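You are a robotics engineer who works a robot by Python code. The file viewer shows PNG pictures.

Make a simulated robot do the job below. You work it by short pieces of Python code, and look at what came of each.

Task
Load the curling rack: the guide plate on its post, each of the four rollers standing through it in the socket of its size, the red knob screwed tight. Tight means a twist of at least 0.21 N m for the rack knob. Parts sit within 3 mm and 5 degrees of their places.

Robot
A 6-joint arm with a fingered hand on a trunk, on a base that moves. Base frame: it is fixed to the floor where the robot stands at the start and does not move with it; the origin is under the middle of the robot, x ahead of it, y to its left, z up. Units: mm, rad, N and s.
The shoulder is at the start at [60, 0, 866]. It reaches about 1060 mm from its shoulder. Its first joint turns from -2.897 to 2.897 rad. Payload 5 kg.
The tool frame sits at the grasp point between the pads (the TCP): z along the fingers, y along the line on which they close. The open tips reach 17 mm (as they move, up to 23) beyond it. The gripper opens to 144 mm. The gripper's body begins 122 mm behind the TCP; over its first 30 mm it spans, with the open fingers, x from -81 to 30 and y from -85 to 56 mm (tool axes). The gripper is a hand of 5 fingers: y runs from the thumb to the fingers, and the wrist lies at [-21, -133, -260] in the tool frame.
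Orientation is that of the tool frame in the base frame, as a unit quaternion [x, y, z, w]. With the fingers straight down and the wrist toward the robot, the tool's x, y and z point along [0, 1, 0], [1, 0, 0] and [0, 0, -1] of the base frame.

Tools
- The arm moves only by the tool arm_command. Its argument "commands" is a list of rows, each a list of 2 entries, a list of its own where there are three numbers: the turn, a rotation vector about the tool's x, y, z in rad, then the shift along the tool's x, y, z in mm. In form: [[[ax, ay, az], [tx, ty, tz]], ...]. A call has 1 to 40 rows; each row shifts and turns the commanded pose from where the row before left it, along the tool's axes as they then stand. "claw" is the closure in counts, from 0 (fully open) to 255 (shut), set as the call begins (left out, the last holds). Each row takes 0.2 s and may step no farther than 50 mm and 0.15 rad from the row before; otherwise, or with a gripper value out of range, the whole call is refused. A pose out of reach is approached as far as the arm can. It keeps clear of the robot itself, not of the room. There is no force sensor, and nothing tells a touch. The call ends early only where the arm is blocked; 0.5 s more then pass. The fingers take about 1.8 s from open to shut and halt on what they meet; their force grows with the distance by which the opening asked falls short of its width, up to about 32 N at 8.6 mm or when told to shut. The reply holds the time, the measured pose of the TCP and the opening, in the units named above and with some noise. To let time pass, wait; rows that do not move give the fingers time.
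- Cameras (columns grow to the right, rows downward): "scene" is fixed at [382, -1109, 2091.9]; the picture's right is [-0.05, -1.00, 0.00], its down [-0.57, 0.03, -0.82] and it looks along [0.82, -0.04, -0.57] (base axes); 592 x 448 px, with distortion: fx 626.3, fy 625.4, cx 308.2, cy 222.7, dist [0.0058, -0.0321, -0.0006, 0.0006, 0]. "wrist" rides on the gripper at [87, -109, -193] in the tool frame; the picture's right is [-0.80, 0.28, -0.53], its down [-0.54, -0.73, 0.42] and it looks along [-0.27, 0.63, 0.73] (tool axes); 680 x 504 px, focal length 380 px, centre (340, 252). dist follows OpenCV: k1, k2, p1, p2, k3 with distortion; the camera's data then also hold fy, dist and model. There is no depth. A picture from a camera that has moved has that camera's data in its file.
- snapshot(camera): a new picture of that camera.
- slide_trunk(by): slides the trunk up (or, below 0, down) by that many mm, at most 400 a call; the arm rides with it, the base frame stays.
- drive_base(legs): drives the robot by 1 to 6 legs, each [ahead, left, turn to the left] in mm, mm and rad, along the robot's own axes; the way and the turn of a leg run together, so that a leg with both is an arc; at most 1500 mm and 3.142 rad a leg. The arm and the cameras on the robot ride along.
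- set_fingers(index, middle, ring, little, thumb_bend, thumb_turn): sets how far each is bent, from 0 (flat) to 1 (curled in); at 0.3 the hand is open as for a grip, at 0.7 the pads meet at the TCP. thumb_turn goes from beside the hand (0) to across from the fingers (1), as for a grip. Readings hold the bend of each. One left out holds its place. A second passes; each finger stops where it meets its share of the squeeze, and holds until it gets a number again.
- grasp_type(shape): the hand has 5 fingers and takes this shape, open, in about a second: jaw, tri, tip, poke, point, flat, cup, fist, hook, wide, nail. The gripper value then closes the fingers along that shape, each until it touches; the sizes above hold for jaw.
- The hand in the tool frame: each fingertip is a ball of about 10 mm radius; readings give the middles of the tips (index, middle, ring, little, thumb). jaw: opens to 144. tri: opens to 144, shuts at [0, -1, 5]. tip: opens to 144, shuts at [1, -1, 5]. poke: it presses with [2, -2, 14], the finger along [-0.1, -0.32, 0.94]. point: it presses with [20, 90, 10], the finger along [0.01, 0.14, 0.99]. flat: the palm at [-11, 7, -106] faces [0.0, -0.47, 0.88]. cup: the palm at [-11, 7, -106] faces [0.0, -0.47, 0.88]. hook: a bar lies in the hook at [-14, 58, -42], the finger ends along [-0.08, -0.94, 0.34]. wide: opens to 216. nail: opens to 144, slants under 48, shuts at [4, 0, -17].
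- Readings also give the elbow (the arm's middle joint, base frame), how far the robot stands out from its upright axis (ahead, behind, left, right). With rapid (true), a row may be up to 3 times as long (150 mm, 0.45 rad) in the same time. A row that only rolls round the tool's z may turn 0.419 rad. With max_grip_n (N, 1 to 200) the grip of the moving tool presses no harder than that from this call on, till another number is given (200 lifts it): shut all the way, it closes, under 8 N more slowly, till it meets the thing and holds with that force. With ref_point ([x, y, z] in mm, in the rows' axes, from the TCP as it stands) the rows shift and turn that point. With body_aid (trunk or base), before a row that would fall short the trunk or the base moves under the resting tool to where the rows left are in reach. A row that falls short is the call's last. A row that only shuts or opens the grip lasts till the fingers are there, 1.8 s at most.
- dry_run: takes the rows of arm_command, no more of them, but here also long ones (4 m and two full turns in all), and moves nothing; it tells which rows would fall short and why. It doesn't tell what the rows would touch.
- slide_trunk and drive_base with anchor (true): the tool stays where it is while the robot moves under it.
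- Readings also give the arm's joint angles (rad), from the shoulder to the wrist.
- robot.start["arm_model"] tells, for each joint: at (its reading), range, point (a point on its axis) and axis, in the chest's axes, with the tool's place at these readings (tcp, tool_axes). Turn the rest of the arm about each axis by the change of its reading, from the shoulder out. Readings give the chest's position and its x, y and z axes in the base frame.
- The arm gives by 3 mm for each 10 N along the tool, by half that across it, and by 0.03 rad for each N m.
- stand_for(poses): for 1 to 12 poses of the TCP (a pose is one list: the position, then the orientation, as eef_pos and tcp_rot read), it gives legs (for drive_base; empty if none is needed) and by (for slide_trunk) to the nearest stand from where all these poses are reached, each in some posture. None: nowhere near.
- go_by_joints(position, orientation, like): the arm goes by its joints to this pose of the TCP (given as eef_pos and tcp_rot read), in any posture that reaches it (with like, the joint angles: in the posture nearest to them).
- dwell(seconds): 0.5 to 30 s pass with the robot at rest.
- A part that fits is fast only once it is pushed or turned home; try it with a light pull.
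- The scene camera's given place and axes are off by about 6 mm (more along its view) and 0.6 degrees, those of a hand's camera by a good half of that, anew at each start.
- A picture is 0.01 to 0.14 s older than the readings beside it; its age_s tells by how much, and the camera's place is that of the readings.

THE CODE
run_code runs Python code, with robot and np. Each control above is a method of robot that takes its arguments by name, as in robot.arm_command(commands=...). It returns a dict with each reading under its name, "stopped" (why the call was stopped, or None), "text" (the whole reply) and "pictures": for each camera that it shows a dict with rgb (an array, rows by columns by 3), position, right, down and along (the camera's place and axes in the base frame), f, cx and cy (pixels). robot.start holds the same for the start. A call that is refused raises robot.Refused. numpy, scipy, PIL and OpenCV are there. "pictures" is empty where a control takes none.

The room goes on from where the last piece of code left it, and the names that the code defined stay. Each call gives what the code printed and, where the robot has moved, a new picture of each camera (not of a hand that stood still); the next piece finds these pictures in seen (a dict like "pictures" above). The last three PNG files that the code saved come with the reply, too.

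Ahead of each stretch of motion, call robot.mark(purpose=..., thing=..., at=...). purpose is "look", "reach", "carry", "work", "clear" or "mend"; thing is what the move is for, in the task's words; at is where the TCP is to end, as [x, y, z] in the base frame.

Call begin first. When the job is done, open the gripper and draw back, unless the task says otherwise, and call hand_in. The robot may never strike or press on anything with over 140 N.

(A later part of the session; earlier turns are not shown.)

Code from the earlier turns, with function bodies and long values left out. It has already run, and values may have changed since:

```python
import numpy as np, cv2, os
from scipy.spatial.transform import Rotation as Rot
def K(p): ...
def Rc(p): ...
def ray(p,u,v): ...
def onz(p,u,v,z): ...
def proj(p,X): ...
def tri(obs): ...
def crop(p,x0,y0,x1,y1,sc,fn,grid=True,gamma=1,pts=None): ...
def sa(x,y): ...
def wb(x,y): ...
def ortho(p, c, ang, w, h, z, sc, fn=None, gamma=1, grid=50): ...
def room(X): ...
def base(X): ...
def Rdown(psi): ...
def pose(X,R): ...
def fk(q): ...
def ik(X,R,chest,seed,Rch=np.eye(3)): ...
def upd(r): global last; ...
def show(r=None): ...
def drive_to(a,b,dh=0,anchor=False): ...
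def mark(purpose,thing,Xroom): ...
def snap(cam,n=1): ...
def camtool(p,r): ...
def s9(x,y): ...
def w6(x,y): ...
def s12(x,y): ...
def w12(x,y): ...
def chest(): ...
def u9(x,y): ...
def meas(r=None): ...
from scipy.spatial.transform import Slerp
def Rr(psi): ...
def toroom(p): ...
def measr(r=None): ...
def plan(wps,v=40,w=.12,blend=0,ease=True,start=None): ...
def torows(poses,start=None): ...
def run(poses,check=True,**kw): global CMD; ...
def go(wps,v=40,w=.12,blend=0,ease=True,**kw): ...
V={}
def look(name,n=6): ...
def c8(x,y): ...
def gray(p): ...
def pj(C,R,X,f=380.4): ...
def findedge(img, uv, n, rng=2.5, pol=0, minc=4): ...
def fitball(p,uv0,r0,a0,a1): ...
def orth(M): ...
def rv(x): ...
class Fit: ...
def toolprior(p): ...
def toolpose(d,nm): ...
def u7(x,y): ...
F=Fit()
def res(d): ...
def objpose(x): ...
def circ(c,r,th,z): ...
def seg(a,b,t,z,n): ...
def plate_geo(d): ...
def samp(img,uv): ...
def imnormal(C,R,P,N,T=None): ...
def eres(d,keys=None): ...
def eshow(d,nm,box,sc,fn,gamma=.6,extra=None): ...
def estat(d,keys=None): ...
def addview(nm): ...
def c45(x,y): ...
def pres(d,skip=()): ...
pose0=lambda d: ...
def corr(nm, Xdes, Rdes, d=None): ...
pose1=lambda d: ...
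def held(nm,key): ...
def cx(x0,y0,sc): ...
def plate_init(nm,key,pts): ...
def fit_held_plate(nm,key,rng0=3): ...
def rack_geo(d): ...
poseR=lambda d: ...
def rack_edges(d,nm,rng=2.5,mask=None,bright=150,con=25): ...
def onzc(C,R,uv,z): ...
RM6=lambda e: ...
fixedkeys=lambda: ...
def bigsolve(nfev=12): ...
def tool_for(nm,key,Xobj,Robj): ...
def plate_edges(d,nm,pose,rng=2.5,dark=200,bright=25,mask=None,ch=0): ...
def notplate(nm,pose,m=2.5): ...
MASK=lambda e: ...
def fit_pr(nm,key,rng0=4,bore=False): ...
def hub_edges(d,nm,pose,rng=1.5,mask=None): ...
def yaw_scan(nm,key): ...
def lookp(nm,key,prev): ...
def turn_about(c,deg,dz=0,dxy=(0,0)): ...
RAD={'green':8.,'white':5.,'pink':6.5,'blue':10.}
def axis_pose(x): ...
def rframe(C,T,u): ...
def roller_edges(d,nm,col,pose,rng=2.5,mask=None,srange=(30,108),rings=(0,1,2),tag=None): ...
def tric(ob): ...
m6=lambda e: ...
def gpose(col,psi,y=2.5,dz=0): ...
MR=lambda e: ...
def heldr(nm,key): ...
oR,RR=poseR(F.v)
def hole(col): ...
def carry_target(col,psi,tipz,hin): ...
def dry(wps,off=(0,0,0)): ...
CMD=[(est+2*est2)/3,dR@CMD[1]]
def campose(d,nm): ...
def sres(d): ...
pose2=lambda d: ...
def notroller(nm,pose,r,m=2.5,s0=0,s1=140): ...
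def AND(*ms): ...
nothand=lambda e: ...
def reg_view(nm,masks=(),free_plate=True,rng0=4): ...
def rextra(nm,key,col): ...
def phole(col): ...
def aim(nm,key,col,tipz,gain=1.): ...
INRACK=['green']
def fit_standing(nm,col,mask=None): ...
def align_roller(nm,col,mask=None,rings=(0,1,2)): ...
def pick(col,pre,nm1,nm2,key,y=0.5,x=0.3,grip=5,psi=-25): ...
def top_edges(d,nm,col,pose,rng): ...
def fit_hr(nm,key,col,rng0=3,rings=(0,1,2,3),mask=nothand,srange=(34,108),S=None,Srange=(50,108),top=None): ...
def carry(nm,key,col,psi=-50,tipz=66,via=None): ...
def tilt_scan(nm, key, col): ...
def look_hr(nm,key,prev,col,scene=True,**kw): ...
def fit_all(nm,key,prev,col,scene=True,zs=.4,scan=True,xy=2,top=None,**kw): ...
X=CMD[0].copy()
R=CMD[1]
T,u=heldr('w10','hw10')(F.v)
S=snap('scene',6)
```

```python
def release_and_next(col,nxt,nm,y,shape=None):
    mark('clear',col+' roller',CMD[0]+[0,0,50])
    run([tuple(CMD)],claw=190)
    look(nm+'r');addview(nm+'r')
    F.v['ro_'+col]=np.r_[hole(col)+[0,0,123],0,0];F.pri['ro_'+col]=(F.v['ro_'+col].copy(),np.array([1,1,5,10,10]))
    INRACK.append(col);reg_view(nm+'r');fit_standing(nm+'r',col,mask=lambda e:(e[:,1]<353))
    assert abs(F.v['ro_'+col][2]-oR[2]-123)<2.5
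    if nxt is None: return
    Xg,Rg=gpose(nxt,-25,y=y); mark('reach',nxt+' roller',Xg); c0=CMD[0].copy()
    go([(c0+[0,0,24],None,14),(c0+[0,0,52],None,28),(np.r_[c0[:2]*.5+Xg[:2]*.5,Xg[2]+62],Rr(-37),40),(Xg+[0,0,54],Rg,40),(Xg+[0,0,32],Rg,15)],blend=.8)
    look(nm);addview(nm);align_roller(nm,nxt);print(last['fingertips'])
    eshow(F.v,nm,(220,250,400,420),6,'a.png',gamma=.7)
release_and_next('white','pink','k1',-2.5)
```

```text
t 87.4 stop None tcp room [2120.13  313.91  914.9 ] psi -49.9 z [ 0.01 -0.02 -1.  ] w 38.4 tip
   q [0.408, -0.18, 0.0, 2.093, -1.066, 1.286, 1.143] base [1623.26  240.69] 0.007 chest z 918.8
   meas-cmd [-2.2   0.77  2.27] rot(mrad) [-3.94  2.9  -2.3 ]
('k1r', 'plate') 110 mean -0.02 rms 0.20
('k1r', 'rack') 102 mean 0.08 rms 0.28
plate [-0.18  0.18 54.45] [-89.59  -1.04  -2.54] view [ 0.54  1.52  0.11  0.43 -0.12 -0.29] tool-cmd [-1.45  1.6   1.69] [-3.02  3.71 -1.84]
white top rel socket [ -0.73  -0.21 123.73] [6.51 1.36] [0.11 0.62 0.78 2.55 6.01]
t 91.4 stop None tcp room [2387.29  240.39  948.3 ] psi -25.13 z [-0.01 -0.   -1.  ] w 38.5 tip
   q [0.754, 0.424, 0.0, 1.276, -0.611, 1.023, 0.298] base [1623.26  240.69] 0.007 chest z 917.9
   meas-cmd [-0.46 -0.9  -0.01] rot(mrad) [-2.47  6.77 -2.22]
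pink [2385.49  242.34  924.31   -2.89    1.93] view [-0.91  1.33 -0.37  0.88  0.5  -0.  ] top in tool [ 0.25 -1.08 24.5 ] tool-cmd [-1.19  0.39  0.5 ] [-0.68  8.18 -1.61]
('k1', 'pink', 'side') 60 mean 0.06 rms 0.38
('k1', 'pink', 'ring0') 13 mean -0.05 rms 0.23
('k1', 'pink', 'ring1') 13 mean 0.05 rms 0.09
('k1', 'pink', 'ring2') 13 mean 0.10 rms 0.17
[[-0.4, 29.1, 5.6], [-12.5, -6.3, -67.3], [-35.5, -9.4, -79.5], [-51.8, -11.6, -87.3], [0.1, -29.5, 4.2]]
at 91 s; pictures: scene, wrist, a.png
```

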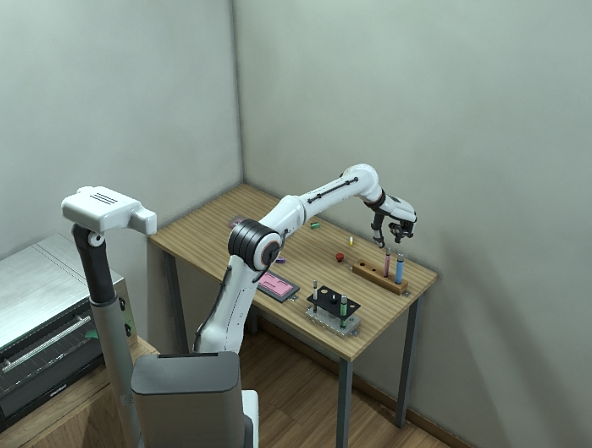

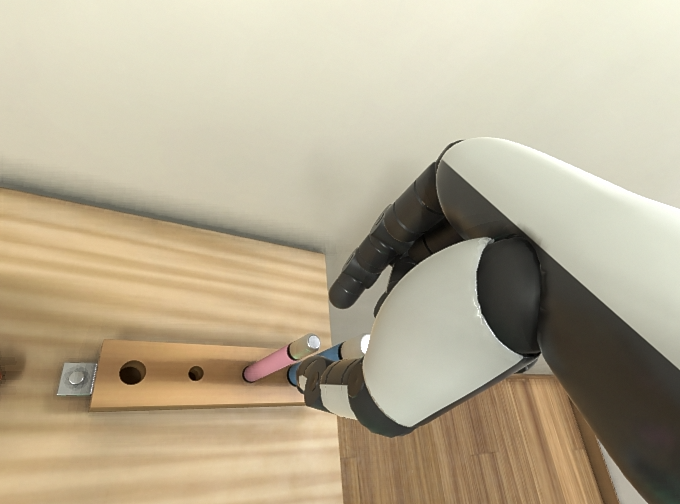

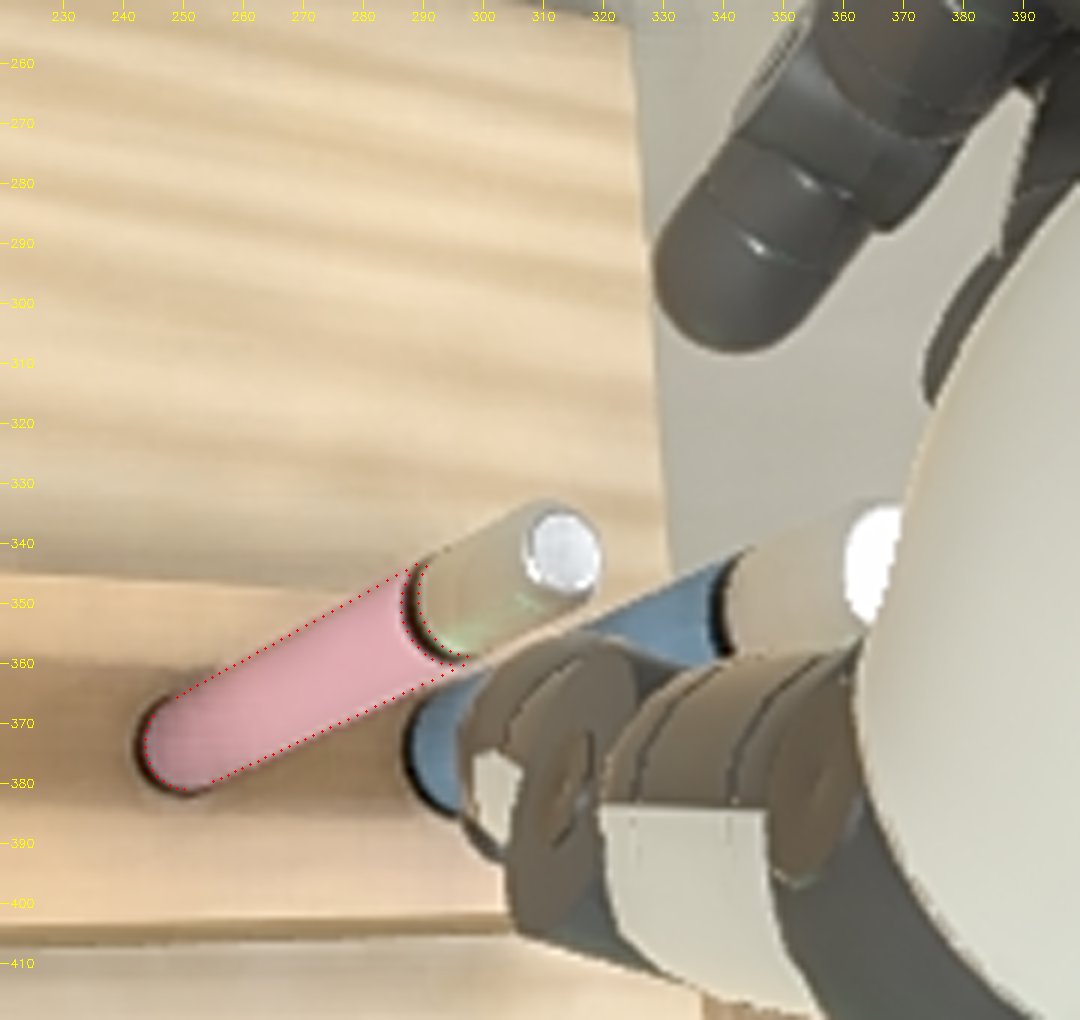

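```python
pick('pink','k1','k2','k3','hk3',y=-2.6,x=0.)
```

```text
t 92.9 stop None tcp room [2386.88  242.32  917.  ] psi -25.01 z [ 0. -0. -1.] w 38.5 tip
   q [0.752, 0.426, 0.0, 1.356, -0.611, 0.92, 0.375] base [1623.26  240.69] 0.007 chest z 917.9
   meas-cmd [-2.15  1.46  1.89] rot(mrad) [-3.04  4.96 -1.88]
pink [2385.49  242.34  924.31   -2.89    1.93] view [-0.58  0.16  0.21  0.75 -0.04 -0.  ] top in tool [-0.46 -1.21 -7.11] tool-cmd [-2.24  1.38  2.09] [-2.21  4.82 -1.89]
('k2', 'pink', 'side') 59 mean 0.04 rms 0.35
('k2', 'pink', 'ring0') 13 mean -0.00 rms 0.19
('k2', 'pink', 'ring1') 13 mean 0.01 rms 0.10
('k2', 'pink', 'ring2') 13 mean 0.06 rms 0.12
t 94.6 stop None tcp room [2386.89  242.46  917.1 ] psi -25.01 z [ 0. -0. -1.] w 10.7 tip
   q [0.752, 0.424, 0.0, 1.356, -0.611, 0.92, 0.375] base [1623.26  240.69] 0.007 chest z 917.9
   meas-cmd [-2.15  1.6   1.99] rot(mrad) [-3.04  4.96 -1.88]
[[1.1, 15.6, 5.8], [-11.7, -5.8, -69.8], [-35.2, -9.7, -81.2], [-50.6, -10.8, -91.6], [-0.4, -14.4, 3.6]]
k3side:51/0.22 k3ring0:0/0.00 k3ring1:2/0.35 k3ring2:13/0.10 top res []
in hand [  2.47  -2.38  -7.09 -31.23  13.79] [0.25 0.37 0.3  2.27 3.36] b [0.2] 
 top-hole [222.48  32.58 124.69] tip-hole [222.85  27.59 -15.22] axis mrad [  2.65 -35.64]
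at 95 s; pictures: scene, wrist, a.png
```

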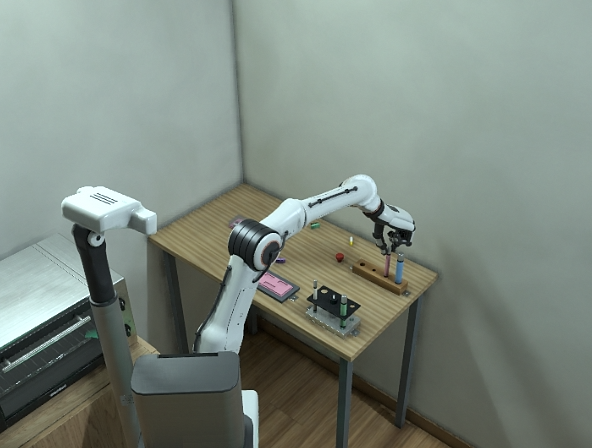

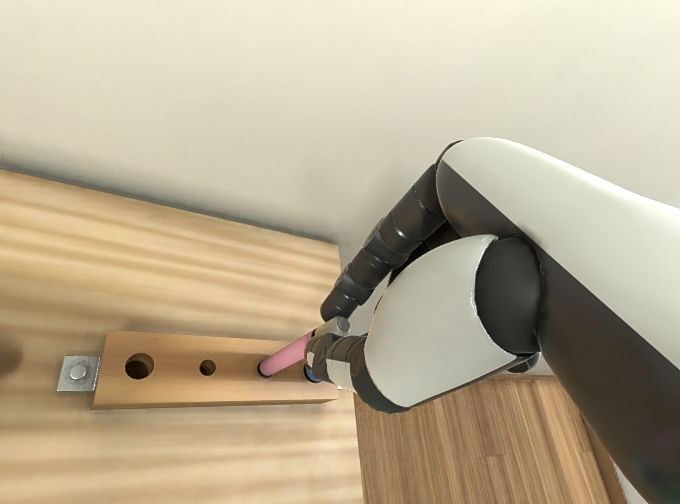

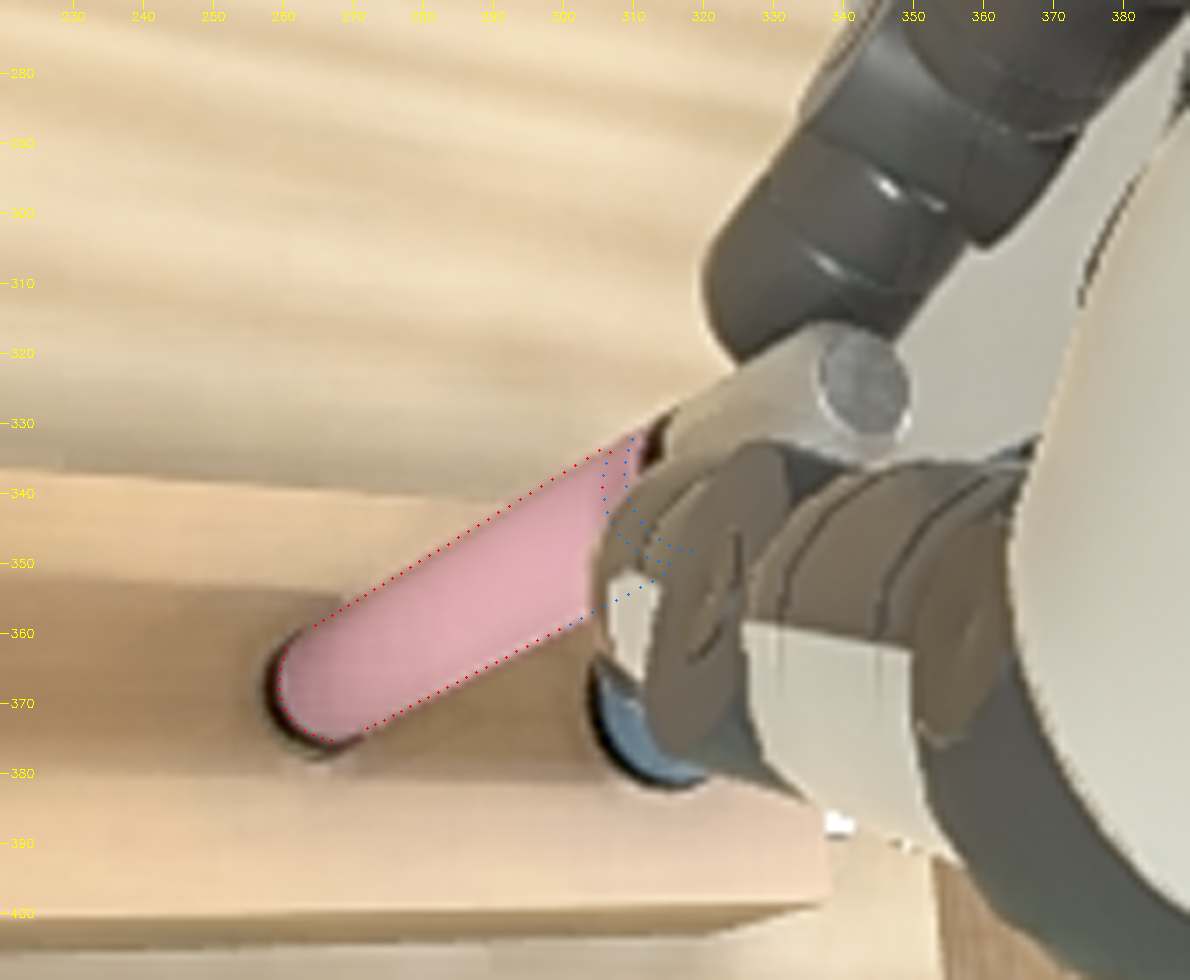

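```python
F.add('hk3',np.r_[0,1,-7.1,0,0],[3,3,.3,50,50])
fit_hr('k3','hk3','pink',rings=(2,),top=(343,324.3))
def carry(nm,key,col,psi=-50,tipz=65):
    T,u=heldr(nm,key)(F.v); sh=(F.v['ro_'+col][:3]-T)*[1,1,0]
    X1=CMD[0]+sh; R1=CMD[1]
    Rt=Rr(psi); Xt=hole(col)+[0,0,tipz+140]-Rt@F.v[key][:3]
    X2=Xt-np.array([-2.0,1.8,1.7]); R2=rv([.003,-.003,.004])@Rt
    mark('carry',col+' roller',Xt-[0,0,tipz+16.5])
    Rm=Slerp([0,1],Rot.from_matrix([R1,R2]))([.3]).as_matrix()[0]
    go([(X1+[0,0,6],R1,6),(X1+[0,0,32],R1,12),(X1+[0,0,62],R1,25),(np.r_[X1[:2]*.7+X2[:2]*.3,X2[2]+12],Rm,36),(X2+[0,0,9],R2,36),(X2,R2,7)],blend=.8)
INBLOCK=['blue']
carry('k3','hk3','pink')
look('k4');addview('k4');V['Sk4']=toroom(snap('scene',6));print(last['fingertips'])
crop(V['k4'],315,300,365,350,16,'c.png',gamma=.7)
fit_all('k4','hk4','hk3','pink',scene=False,rings=(2,3),top=(343,324.3),rng0=2)
```

```text
k3side:49/0.26 k3ring2:13/0.12 top res [-0.1  -0.13]
in hand [ -1.03   2.17  -7.13   1.32 -27.75] [0.2  0.25 0.3  1.76 2.02] b [0.3] 
 top-hole [225.13  27.49 124.74] tip-hole [222.15  29.08 -15.22] axis mrad [-21.23  11.39]
t 98.5 stop None tcp room [2163.07  214.5   996.9 ] psi -49.79 z [-0.  0. -1.] w 9.6 tip
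   q [0.698, -0.154, 0.0, 1.859, -0.927, 1.276, 0.749] base [1623.26  240.69] 0.007 chest z 920.2
   meas-cmd [-1.5   1.07  1.12] rot(mrad) [-1.5   4.32 -0.36]
[[0.5, 13.9, 6.1], [-12.4, -3.1, -81.1], [-36.1, -6.6, -91.1], [-51.5, -8.1, -97.6], [0.6, -14.9, 3.7]]
('k4', 'plate') 143 mean 0.09 rms 0.21
('k4', 'rack') 27 mean -0.01 rms 0.11
plate [-0.32 -0.13 53.71] [-89.63   1.3   -0.45] view [-0.04  0.84  0.02  0.41  0.2   0.24] tool-cmd [-1.    1.67  1.24] [-0.06  4.89  0.05]
k4side:45/0.20 k4ring2:13/0.14 k4ring3:13/0.13 top res [-0.07 -0.17]
in hand [ -1.04   2.22  -7.12   5.13 -30.82] [0.23 0.3  0.39 1.67 2.01] b [0.19] 
 top-hole [  1.04  -0.19 204.52] tip-hole [-1.46  3.98 64.6 ] axis mrad [-17.87  29.77]
plate hole - socket [0.01 0.02] [[0.5, 13.9, 6.1], [-12.4, -3.1, -81.1], [-36.1, -6.6, -91.1], [-51.5, -8.1, -97.6], [0.6, -14.9, 3.7]]
at 99 s; pictures: scene, wrist, c.png, a.png, b.png
```

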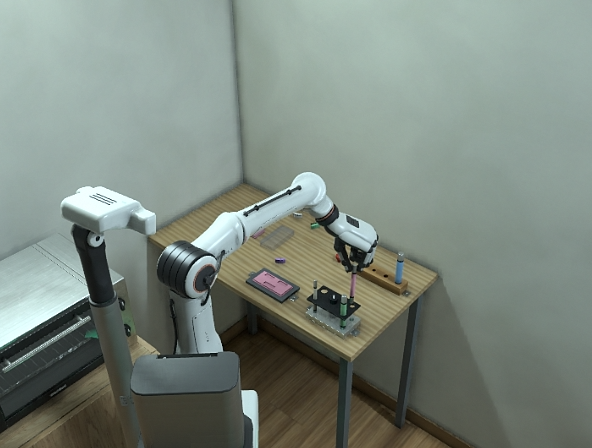

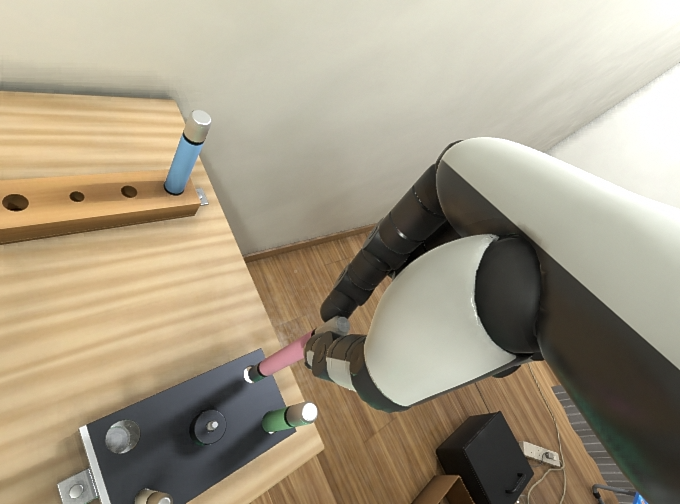

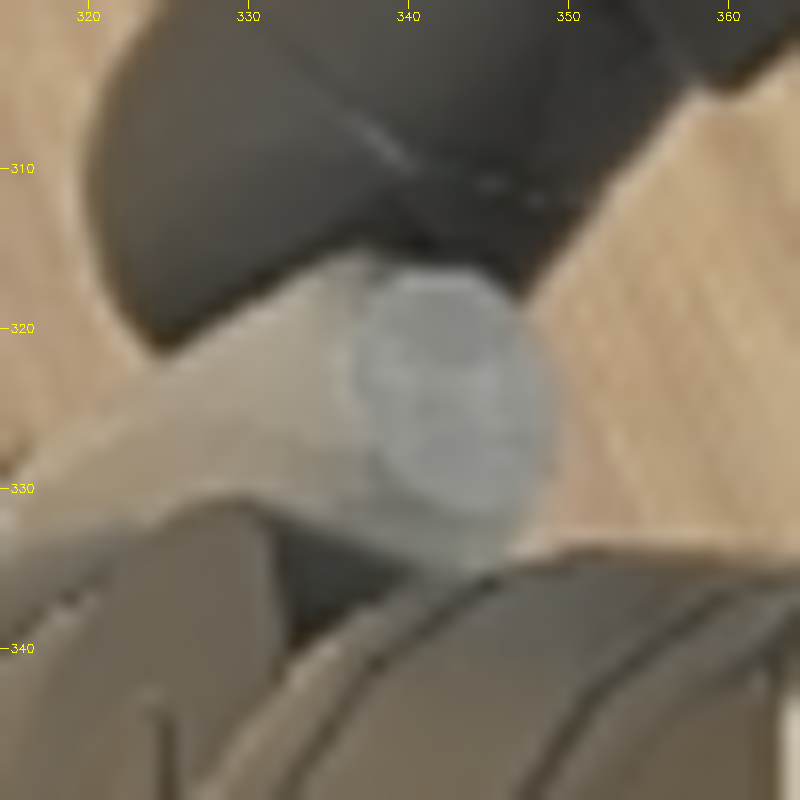

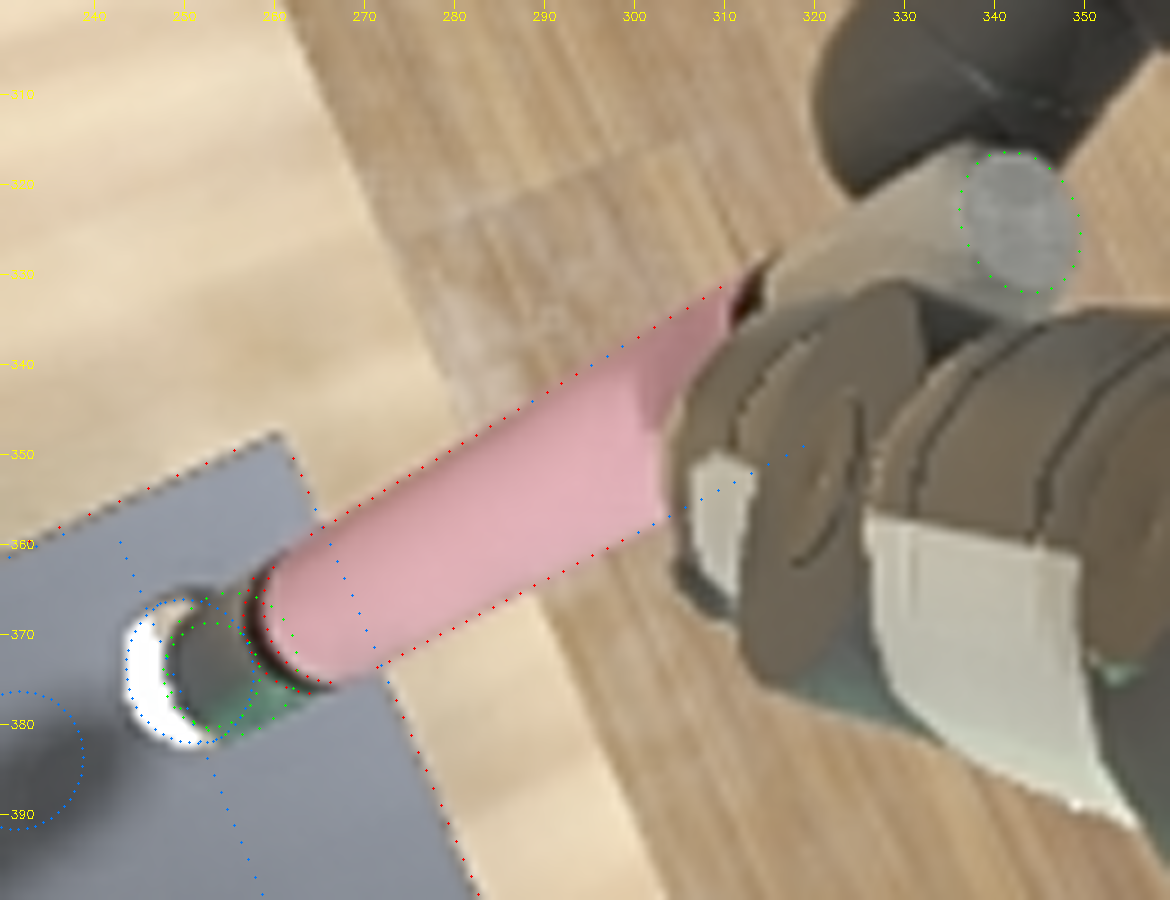

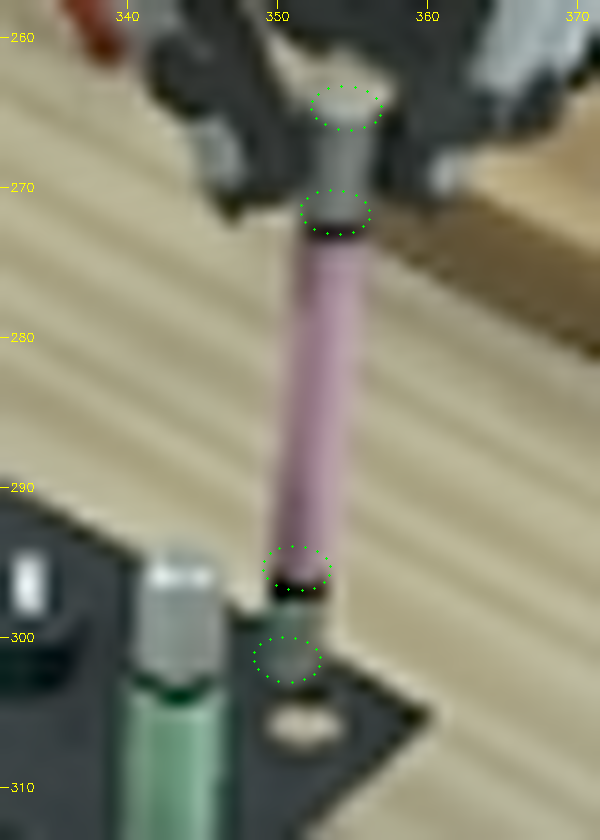

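```python
X,R=aim('k4','hk4','pink',57,gain=.95); X=X+[0,.3,0]
go([(X+[0,0,3],R,3),(X,R,3)],w=.015)
look_hr('k5','hk5','hk4','pink',scene=True,rings=(2,3),top=(343,324.1),rng0=2,Srange=(34,100))
```

```text
t 99.9 stop None tcp room [2162.33  213.83  989.4 ] psi -49.78 z [ 0.01 -0.03 -1.  ] w 9.6 tip
   q [0.679, -0.162, 0.0, 1.894, -0.97, 1.253, 0.803] base [1623.26  240.69] 0.007 chest z 920.2
   meas-cmd [-1.46  0.31  1.22] rot(mrad) [-3.83  7.65 -0.43]
('k5', 'plate') 147 mean 0.13 rms 0.25
('k5', 'rack') 24 mean -0.01 rms 0.10
plate [-0.23 -0.12 53.6 ] [-89.64   1.42  -1.17] view [0.47 1.53 0.53 0.63 0.37 1.1 ] tool-cmd [-1.01  1.34  1.65] [-2.77  7.74  0.04]
k5side:42/0.16 k5ring2:13/0.15 k5ring3:13/0.17 Sk5side:60/0.35 top res [-0.05 -0.06]
in hand [ -0.88   2.07  -7.45   4.18 -31.45] [0.16 0.18 0.26 1.5  1.59] b [0.16] 
 top-hole [  0.18   0.01 197.75] tip-hole [-0.51 -0.18 57.75] axis mrad [-4.89 -1.34]
plate hole - socket [0.09 0.02] [[0.5, 13.9, 6.1], [-12.4, -3.1, -81.1], [-36.1, -6.6, -91.1], [-51.5, -8.1, -97.6], [0.6, -14.9, 3.7]]
at 100 s; pictures: scene, wrist, a.png, b.png
```

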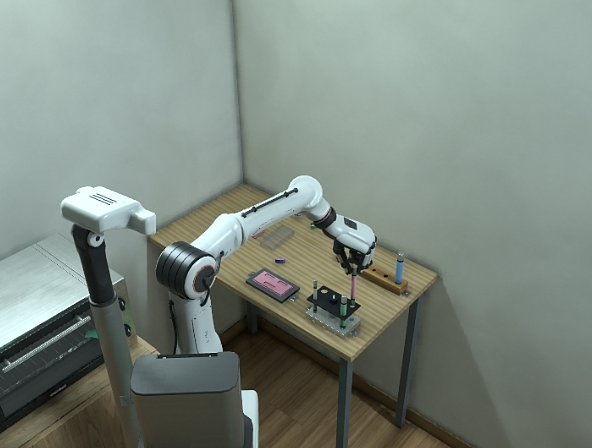

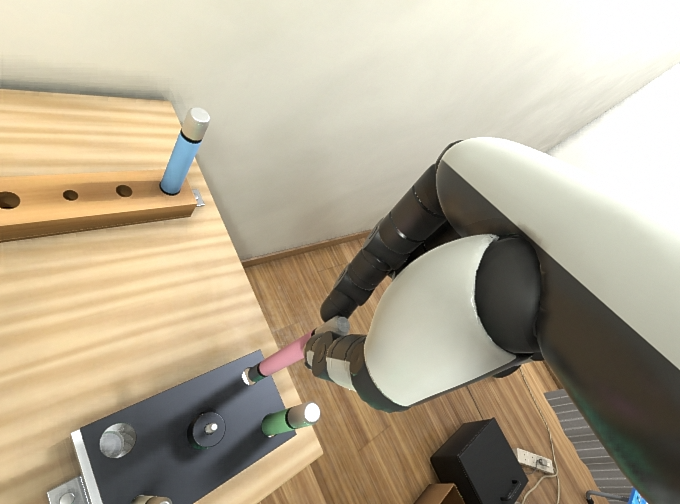

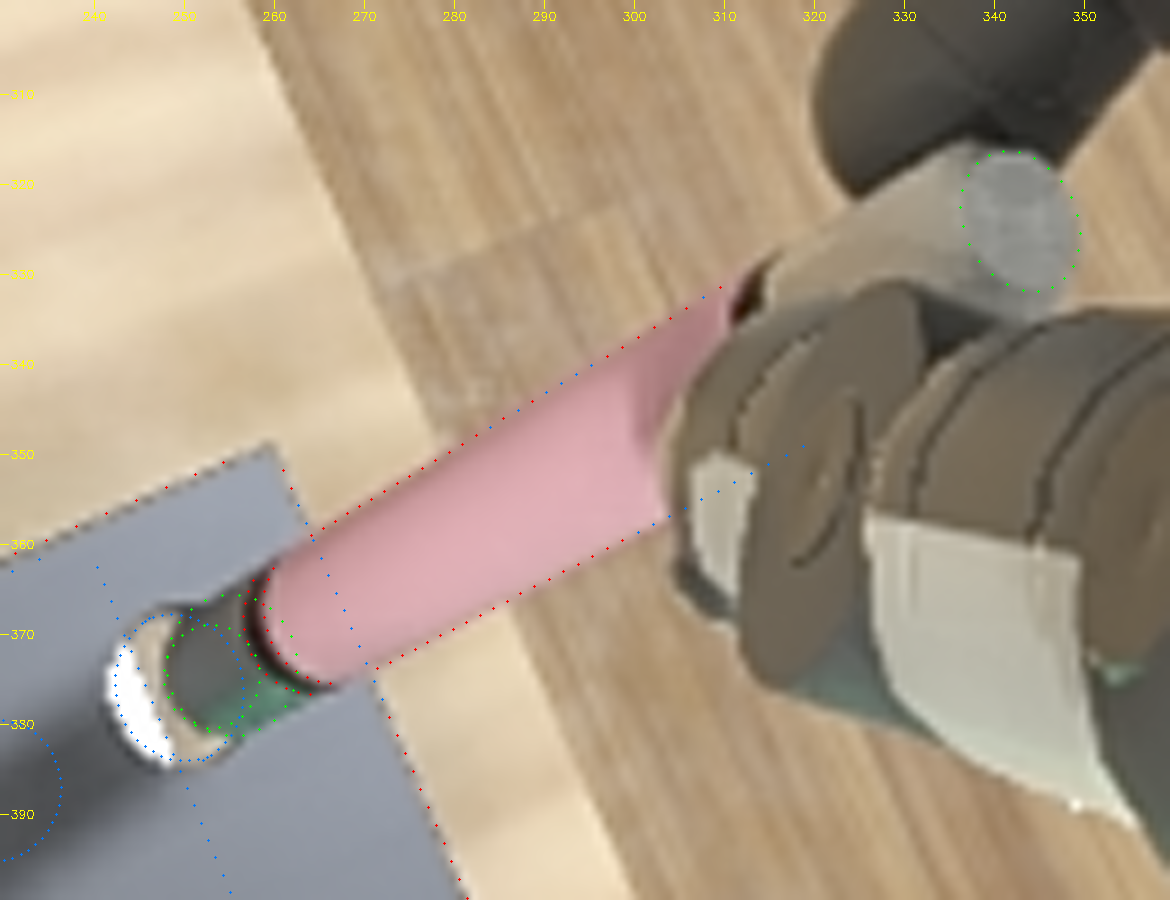

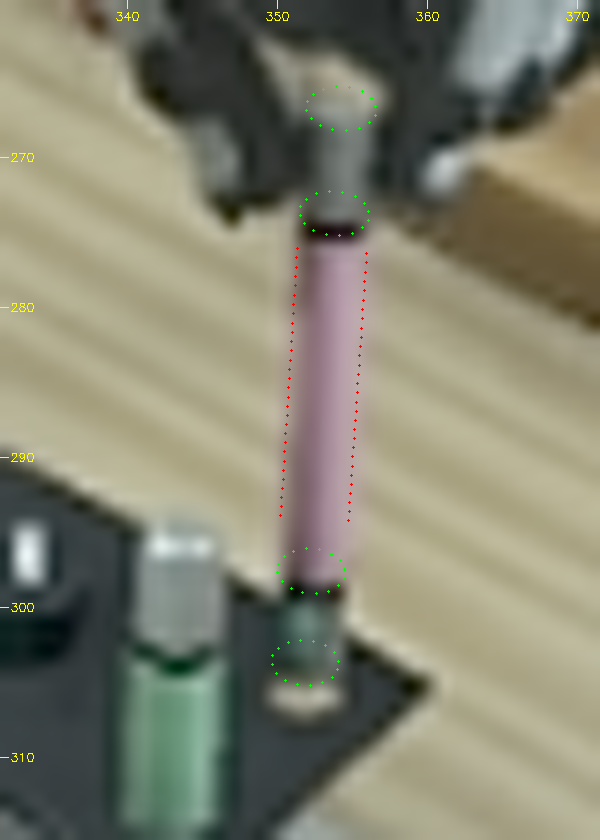

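```python
def insert(tipz,dxy):
    X=CMD[0]+[dxy[0],dxy[1],-tipz];R=CMD[1]
    go([(X+[0,0,tipz-2],R,2),(X+[0,0,48],R,2.8),(X+[0,0,42],R,5),(X+[0,0,6],R,9),(X+[0,0,-6],R,3),(X+[0,0,-17.5],R,4)],ease=False,blend=.5)
def seated_look(nm,key,prev,col):
    look(nm);addview(nm);F.add(key,F.v[prev]);reg_view(nm,[lambda:notroller(nm,heldr(nm,key),RAD[col],4)])
    T,u=heldr(nm,key)(F.v);print(T-hole(col),last['fingertips'])
    eshow(F.v,nm,(230,280,360,400),8,'a.png',gamma=.7,extra=rextra(nm,key,col))
    S=snap('scene',6);crop(S,295,265,370,340,10,'b.png',gamma=.7)
insert(57.75,(.6,.3));seated_look('k6','hk6','hk5','pink')
```

```text
t 103.5 stop None tcp room [2163.78  212.85  915.  ] psi -49.78 z [ 0.01 -0.03 -1.  ] w 10.4 tip
   q [0.679, -0.126, 0.0, 2.044, -0.986, 1.073, 0.997] base [1623.26  240.69] 0.007 chest z 920.2
   meas-cmd [-0.61 -0.97  2.07] rot(mrad) [-3.83  7.65 -0.43]
('k6', 'plate') 139 mean 0.17 rms 0.32
('k6', 'rack') 24 mean 0.01 rms 0.06
plate [-0.27 -0.2  54.08] [-89.61  -0.95  -1.96] view [-0.09  1.71 -0.12  0.83  0.47 -0.53] tool-cmd [-0.88  1.17  2.  ] [-1.88  7.3  -0.27]
[  0.89   0.13 122.85] [[0.5, 13.9, 6.1], [-12.4, -3.1, -81.1], [-36.1, -6.6, -91.1], [-51.5, -8.1, -97.6], [-0.7, -14.5, 4.0]]
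at 103 s; pictures: scene, wrist, a.png, b.png
```

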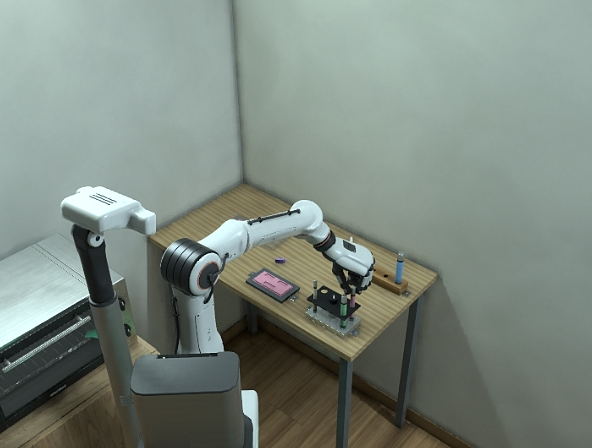

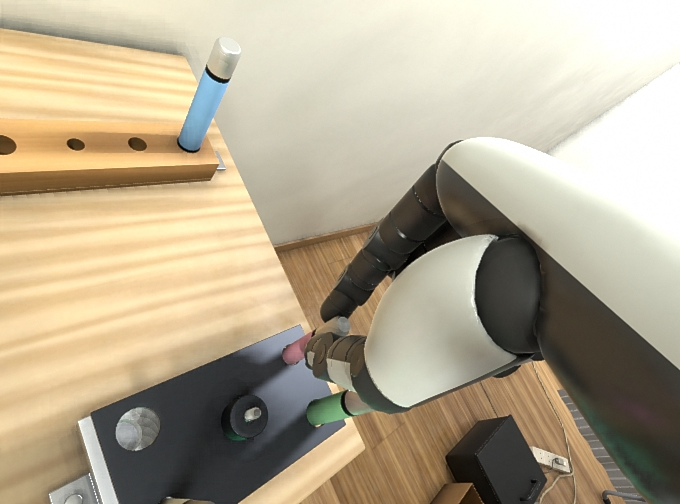

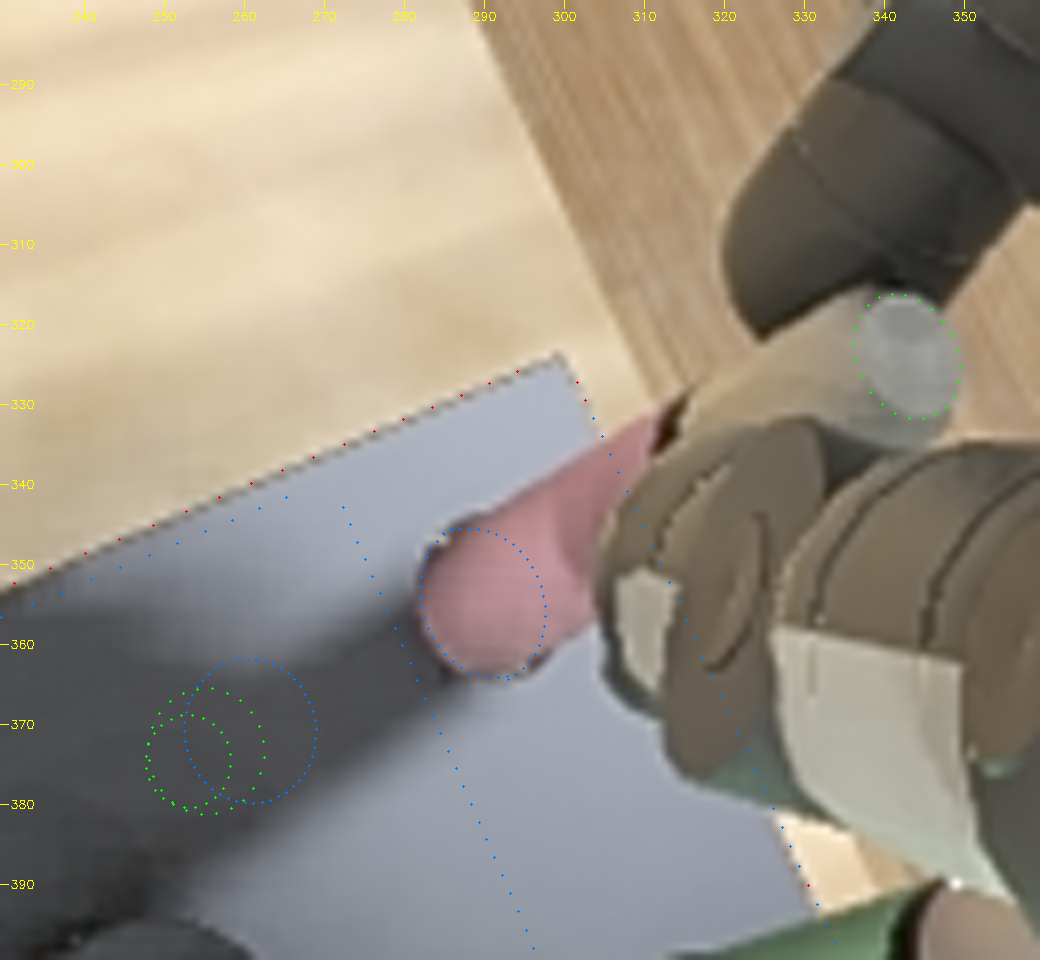

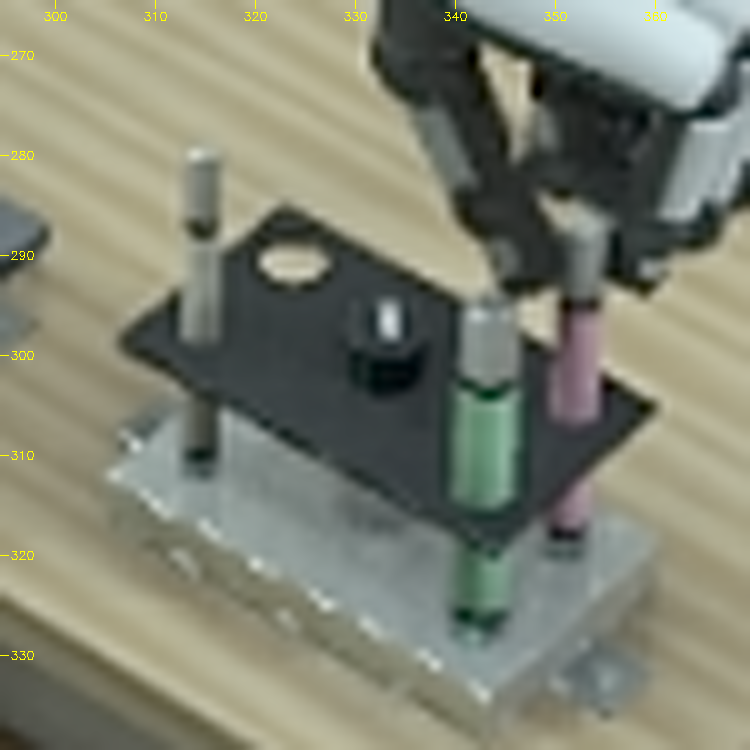

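```python
release_and_next('pink','blue','b1',-0.5)
```

```text
t 105.2 stop None tcp room [2163.63  212.71  914.6 ] psi -49.78 z [ 0.01 -0.03 -1.  ] w 36.8 tip
   q [0.679, -0.126, 0.0, 2.046, -0.986, 1.073, 0.998] base [1623.26  240.69] 0.007 chest z 920.2
   meas-cmd [-0.76 -1.11  1.67] rot(mrad) [-2.33  8.97 -0.43]
('b1r', 'plate') 138 mean 0.19 rms 0.35
('b1r', 'rack') 23 mean 0.01 rms 0.07
plate [-0.34 -0.13 54.1 ] [-89.68  -0.28  -1.61] view [-0.12  1.59 -0.11  0.71  0.09 -0.54] tool-cmd [-1.13  0.97  1.6 ] [-1.15  7.59 -0.44]
pink top rel socket [ -0.34  -0.33 122.41] [2.67 2.43] [0.11 0.59 0.73 2.55 5.88]
t 108.6 stop None tcp room [2384.61  195.21  949.2 ] psi -25.13 z [-0.   -0.01 -1.  ] w 37.0 tip
   q [0.826, 0.419, 0.0, 1.281, -0.56, 0.993, 0.223] base [1623.26  240.69] 0.007 chest z 920.2
   meas-cmd [-1.3  -1.23  0.88] rot(mrad) [-9.25  4.3  -2.22]
blue [2385.46  196.65  924.32   -3.17    2.3 ] view [-1.08  2.18 -0.36  1.45  0.95  0.01] top in tool [-0.23  2.23 25.32] tool-cmd [-2.23  1.51  1.33] [-5.76  5.94 -2.16]
('b1', 'blue', 'side') 60 mean 0.00 rms 0.21
('b1', 'blue', 'ring0') 13 mean -0.09 rms 0.22
('b1', 'blue', 'ring1') 13 mean 0.04 rms 0.08
('b1', 'blue', 'ring2') 13 mean 0.16 rms 0.22
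[[-0.3, 28.9, 6.7], [-11.7, -6.0, -68.0], [-35.9, -10.3, -78.4], [-52.2, -10.8, -87.7], [0.1, -30.5, 4.0]]
at 109 s; pictures: scene, wrist, a.png
```

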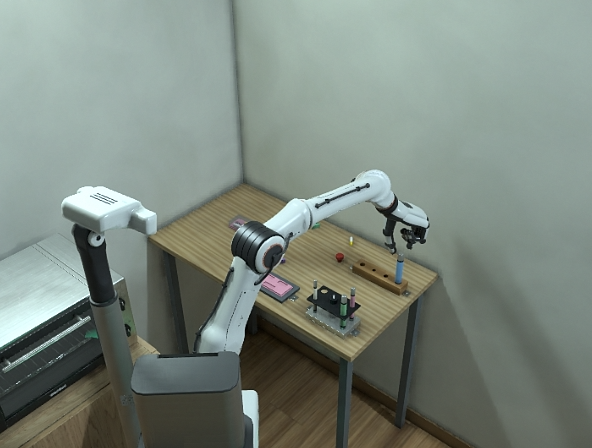

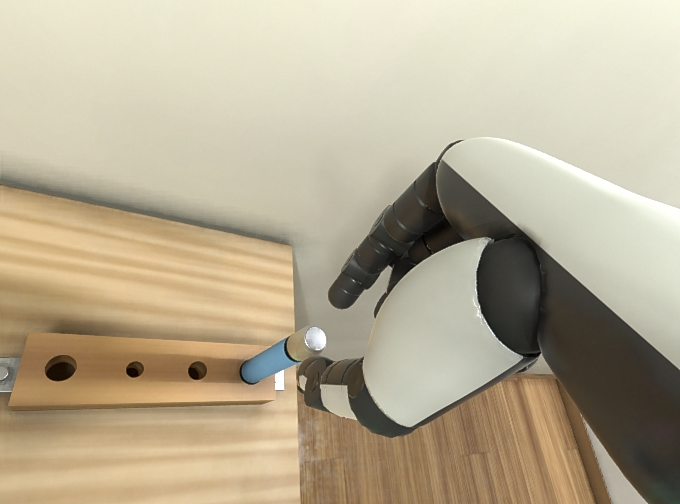

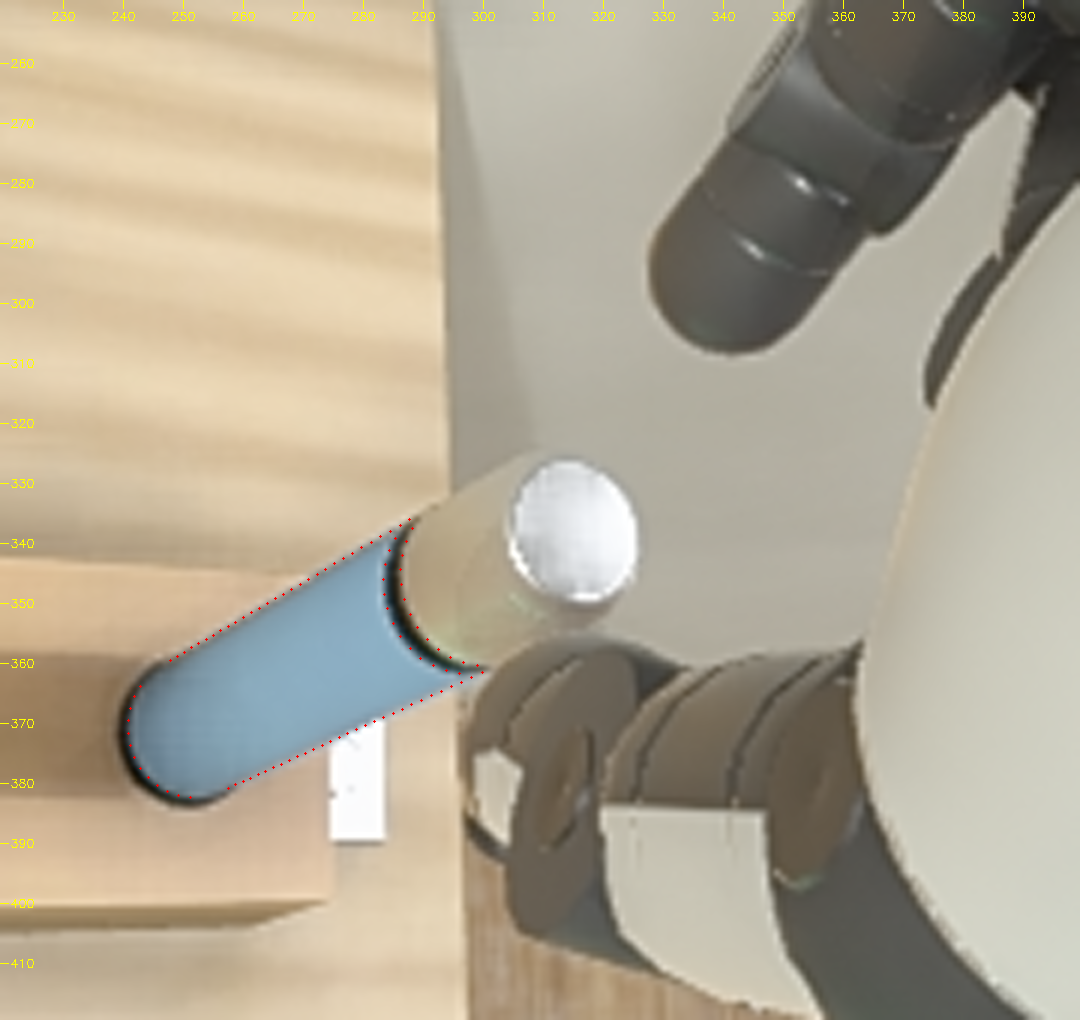

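```python
pick('blue','b1','b2','b3','hb3',y=-0.5,x=0.,grip=6)
crop(V['b3'],310,295,370,355,14,'b.png',gamma=.7)
```

```text
t 110.3 stop None tcp room [2387.66  195.29  916.1 ] psi -25.13 z [ 0. -0. -1.] w 37.0 tip
   q [0.831, 0.433, 0.0, 1.347, -0.545, 0.897, 0.278] base [1623.26  240.69] 0.007 chest z 918.7
   meas-cmd [-0.48  0.35  1.81] rot(mrad) [-6.94  4.34 -4.39]
blue [2385.46  196.65  924.32   -3.17    2.3 ] view [-1.25  1.   -0.06  0.61  0.95  0.  ] top in tool [ 0.67 -0.55 -8.33] tool-cmd [-2.47  0.88  1.69] [-5.22  6.82 -5.17]
('b2', 'blue', 'side') 56 mean 0.01 rms 0.28
('b2', 'blue', 'ring0') 13 mean -0.02 rms 0.13
('b2', 'blue', 'ring1') 13 mean -0.02 rms 0.11
('b2', 'blue', 'ring2') 13 mean 0.11 rms 0.16
t 111.6 stop None tcp room [2387.73  195.35  916.2 ] psi -25.13 z [ 0. -0. -1.] w 15.0 tip
   q [0.831, 0.433, 0.0, 1.347, -0.545, 0.897, 0.278] base [1623.26  240.69] 0.007 chest z 918.7
   meas-cmd [-0.41  0.42  1.91] rot(mrad) [-6.94  4.34 -4.39]
[[0.8, 15.6, 6.3], [-11.9, -5.0, -71.3], [-35.5, -9.7, -80.5], [-50.5, -10.7, -90.8], [-0.1, -21.0, 3.9]]
b3side:49/0.11 b3ring0:4/0.15 b3ring1:5/0.14 b3ring2:13/0.12 top res []
in hand [-0.25 -0.91 -8.32  0.61  8.53] [0.15 0.26 0.3  1.38 2.36] b [0.09] 
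 top-hole [ 221.56 -120.94  124.7 ] tip-hole [ 222.55 -121.3   -15.3 ] axis mrad [ 7.12 -2.54]
at 112 s; pictures: scene, wrist, a.png, b.png
```

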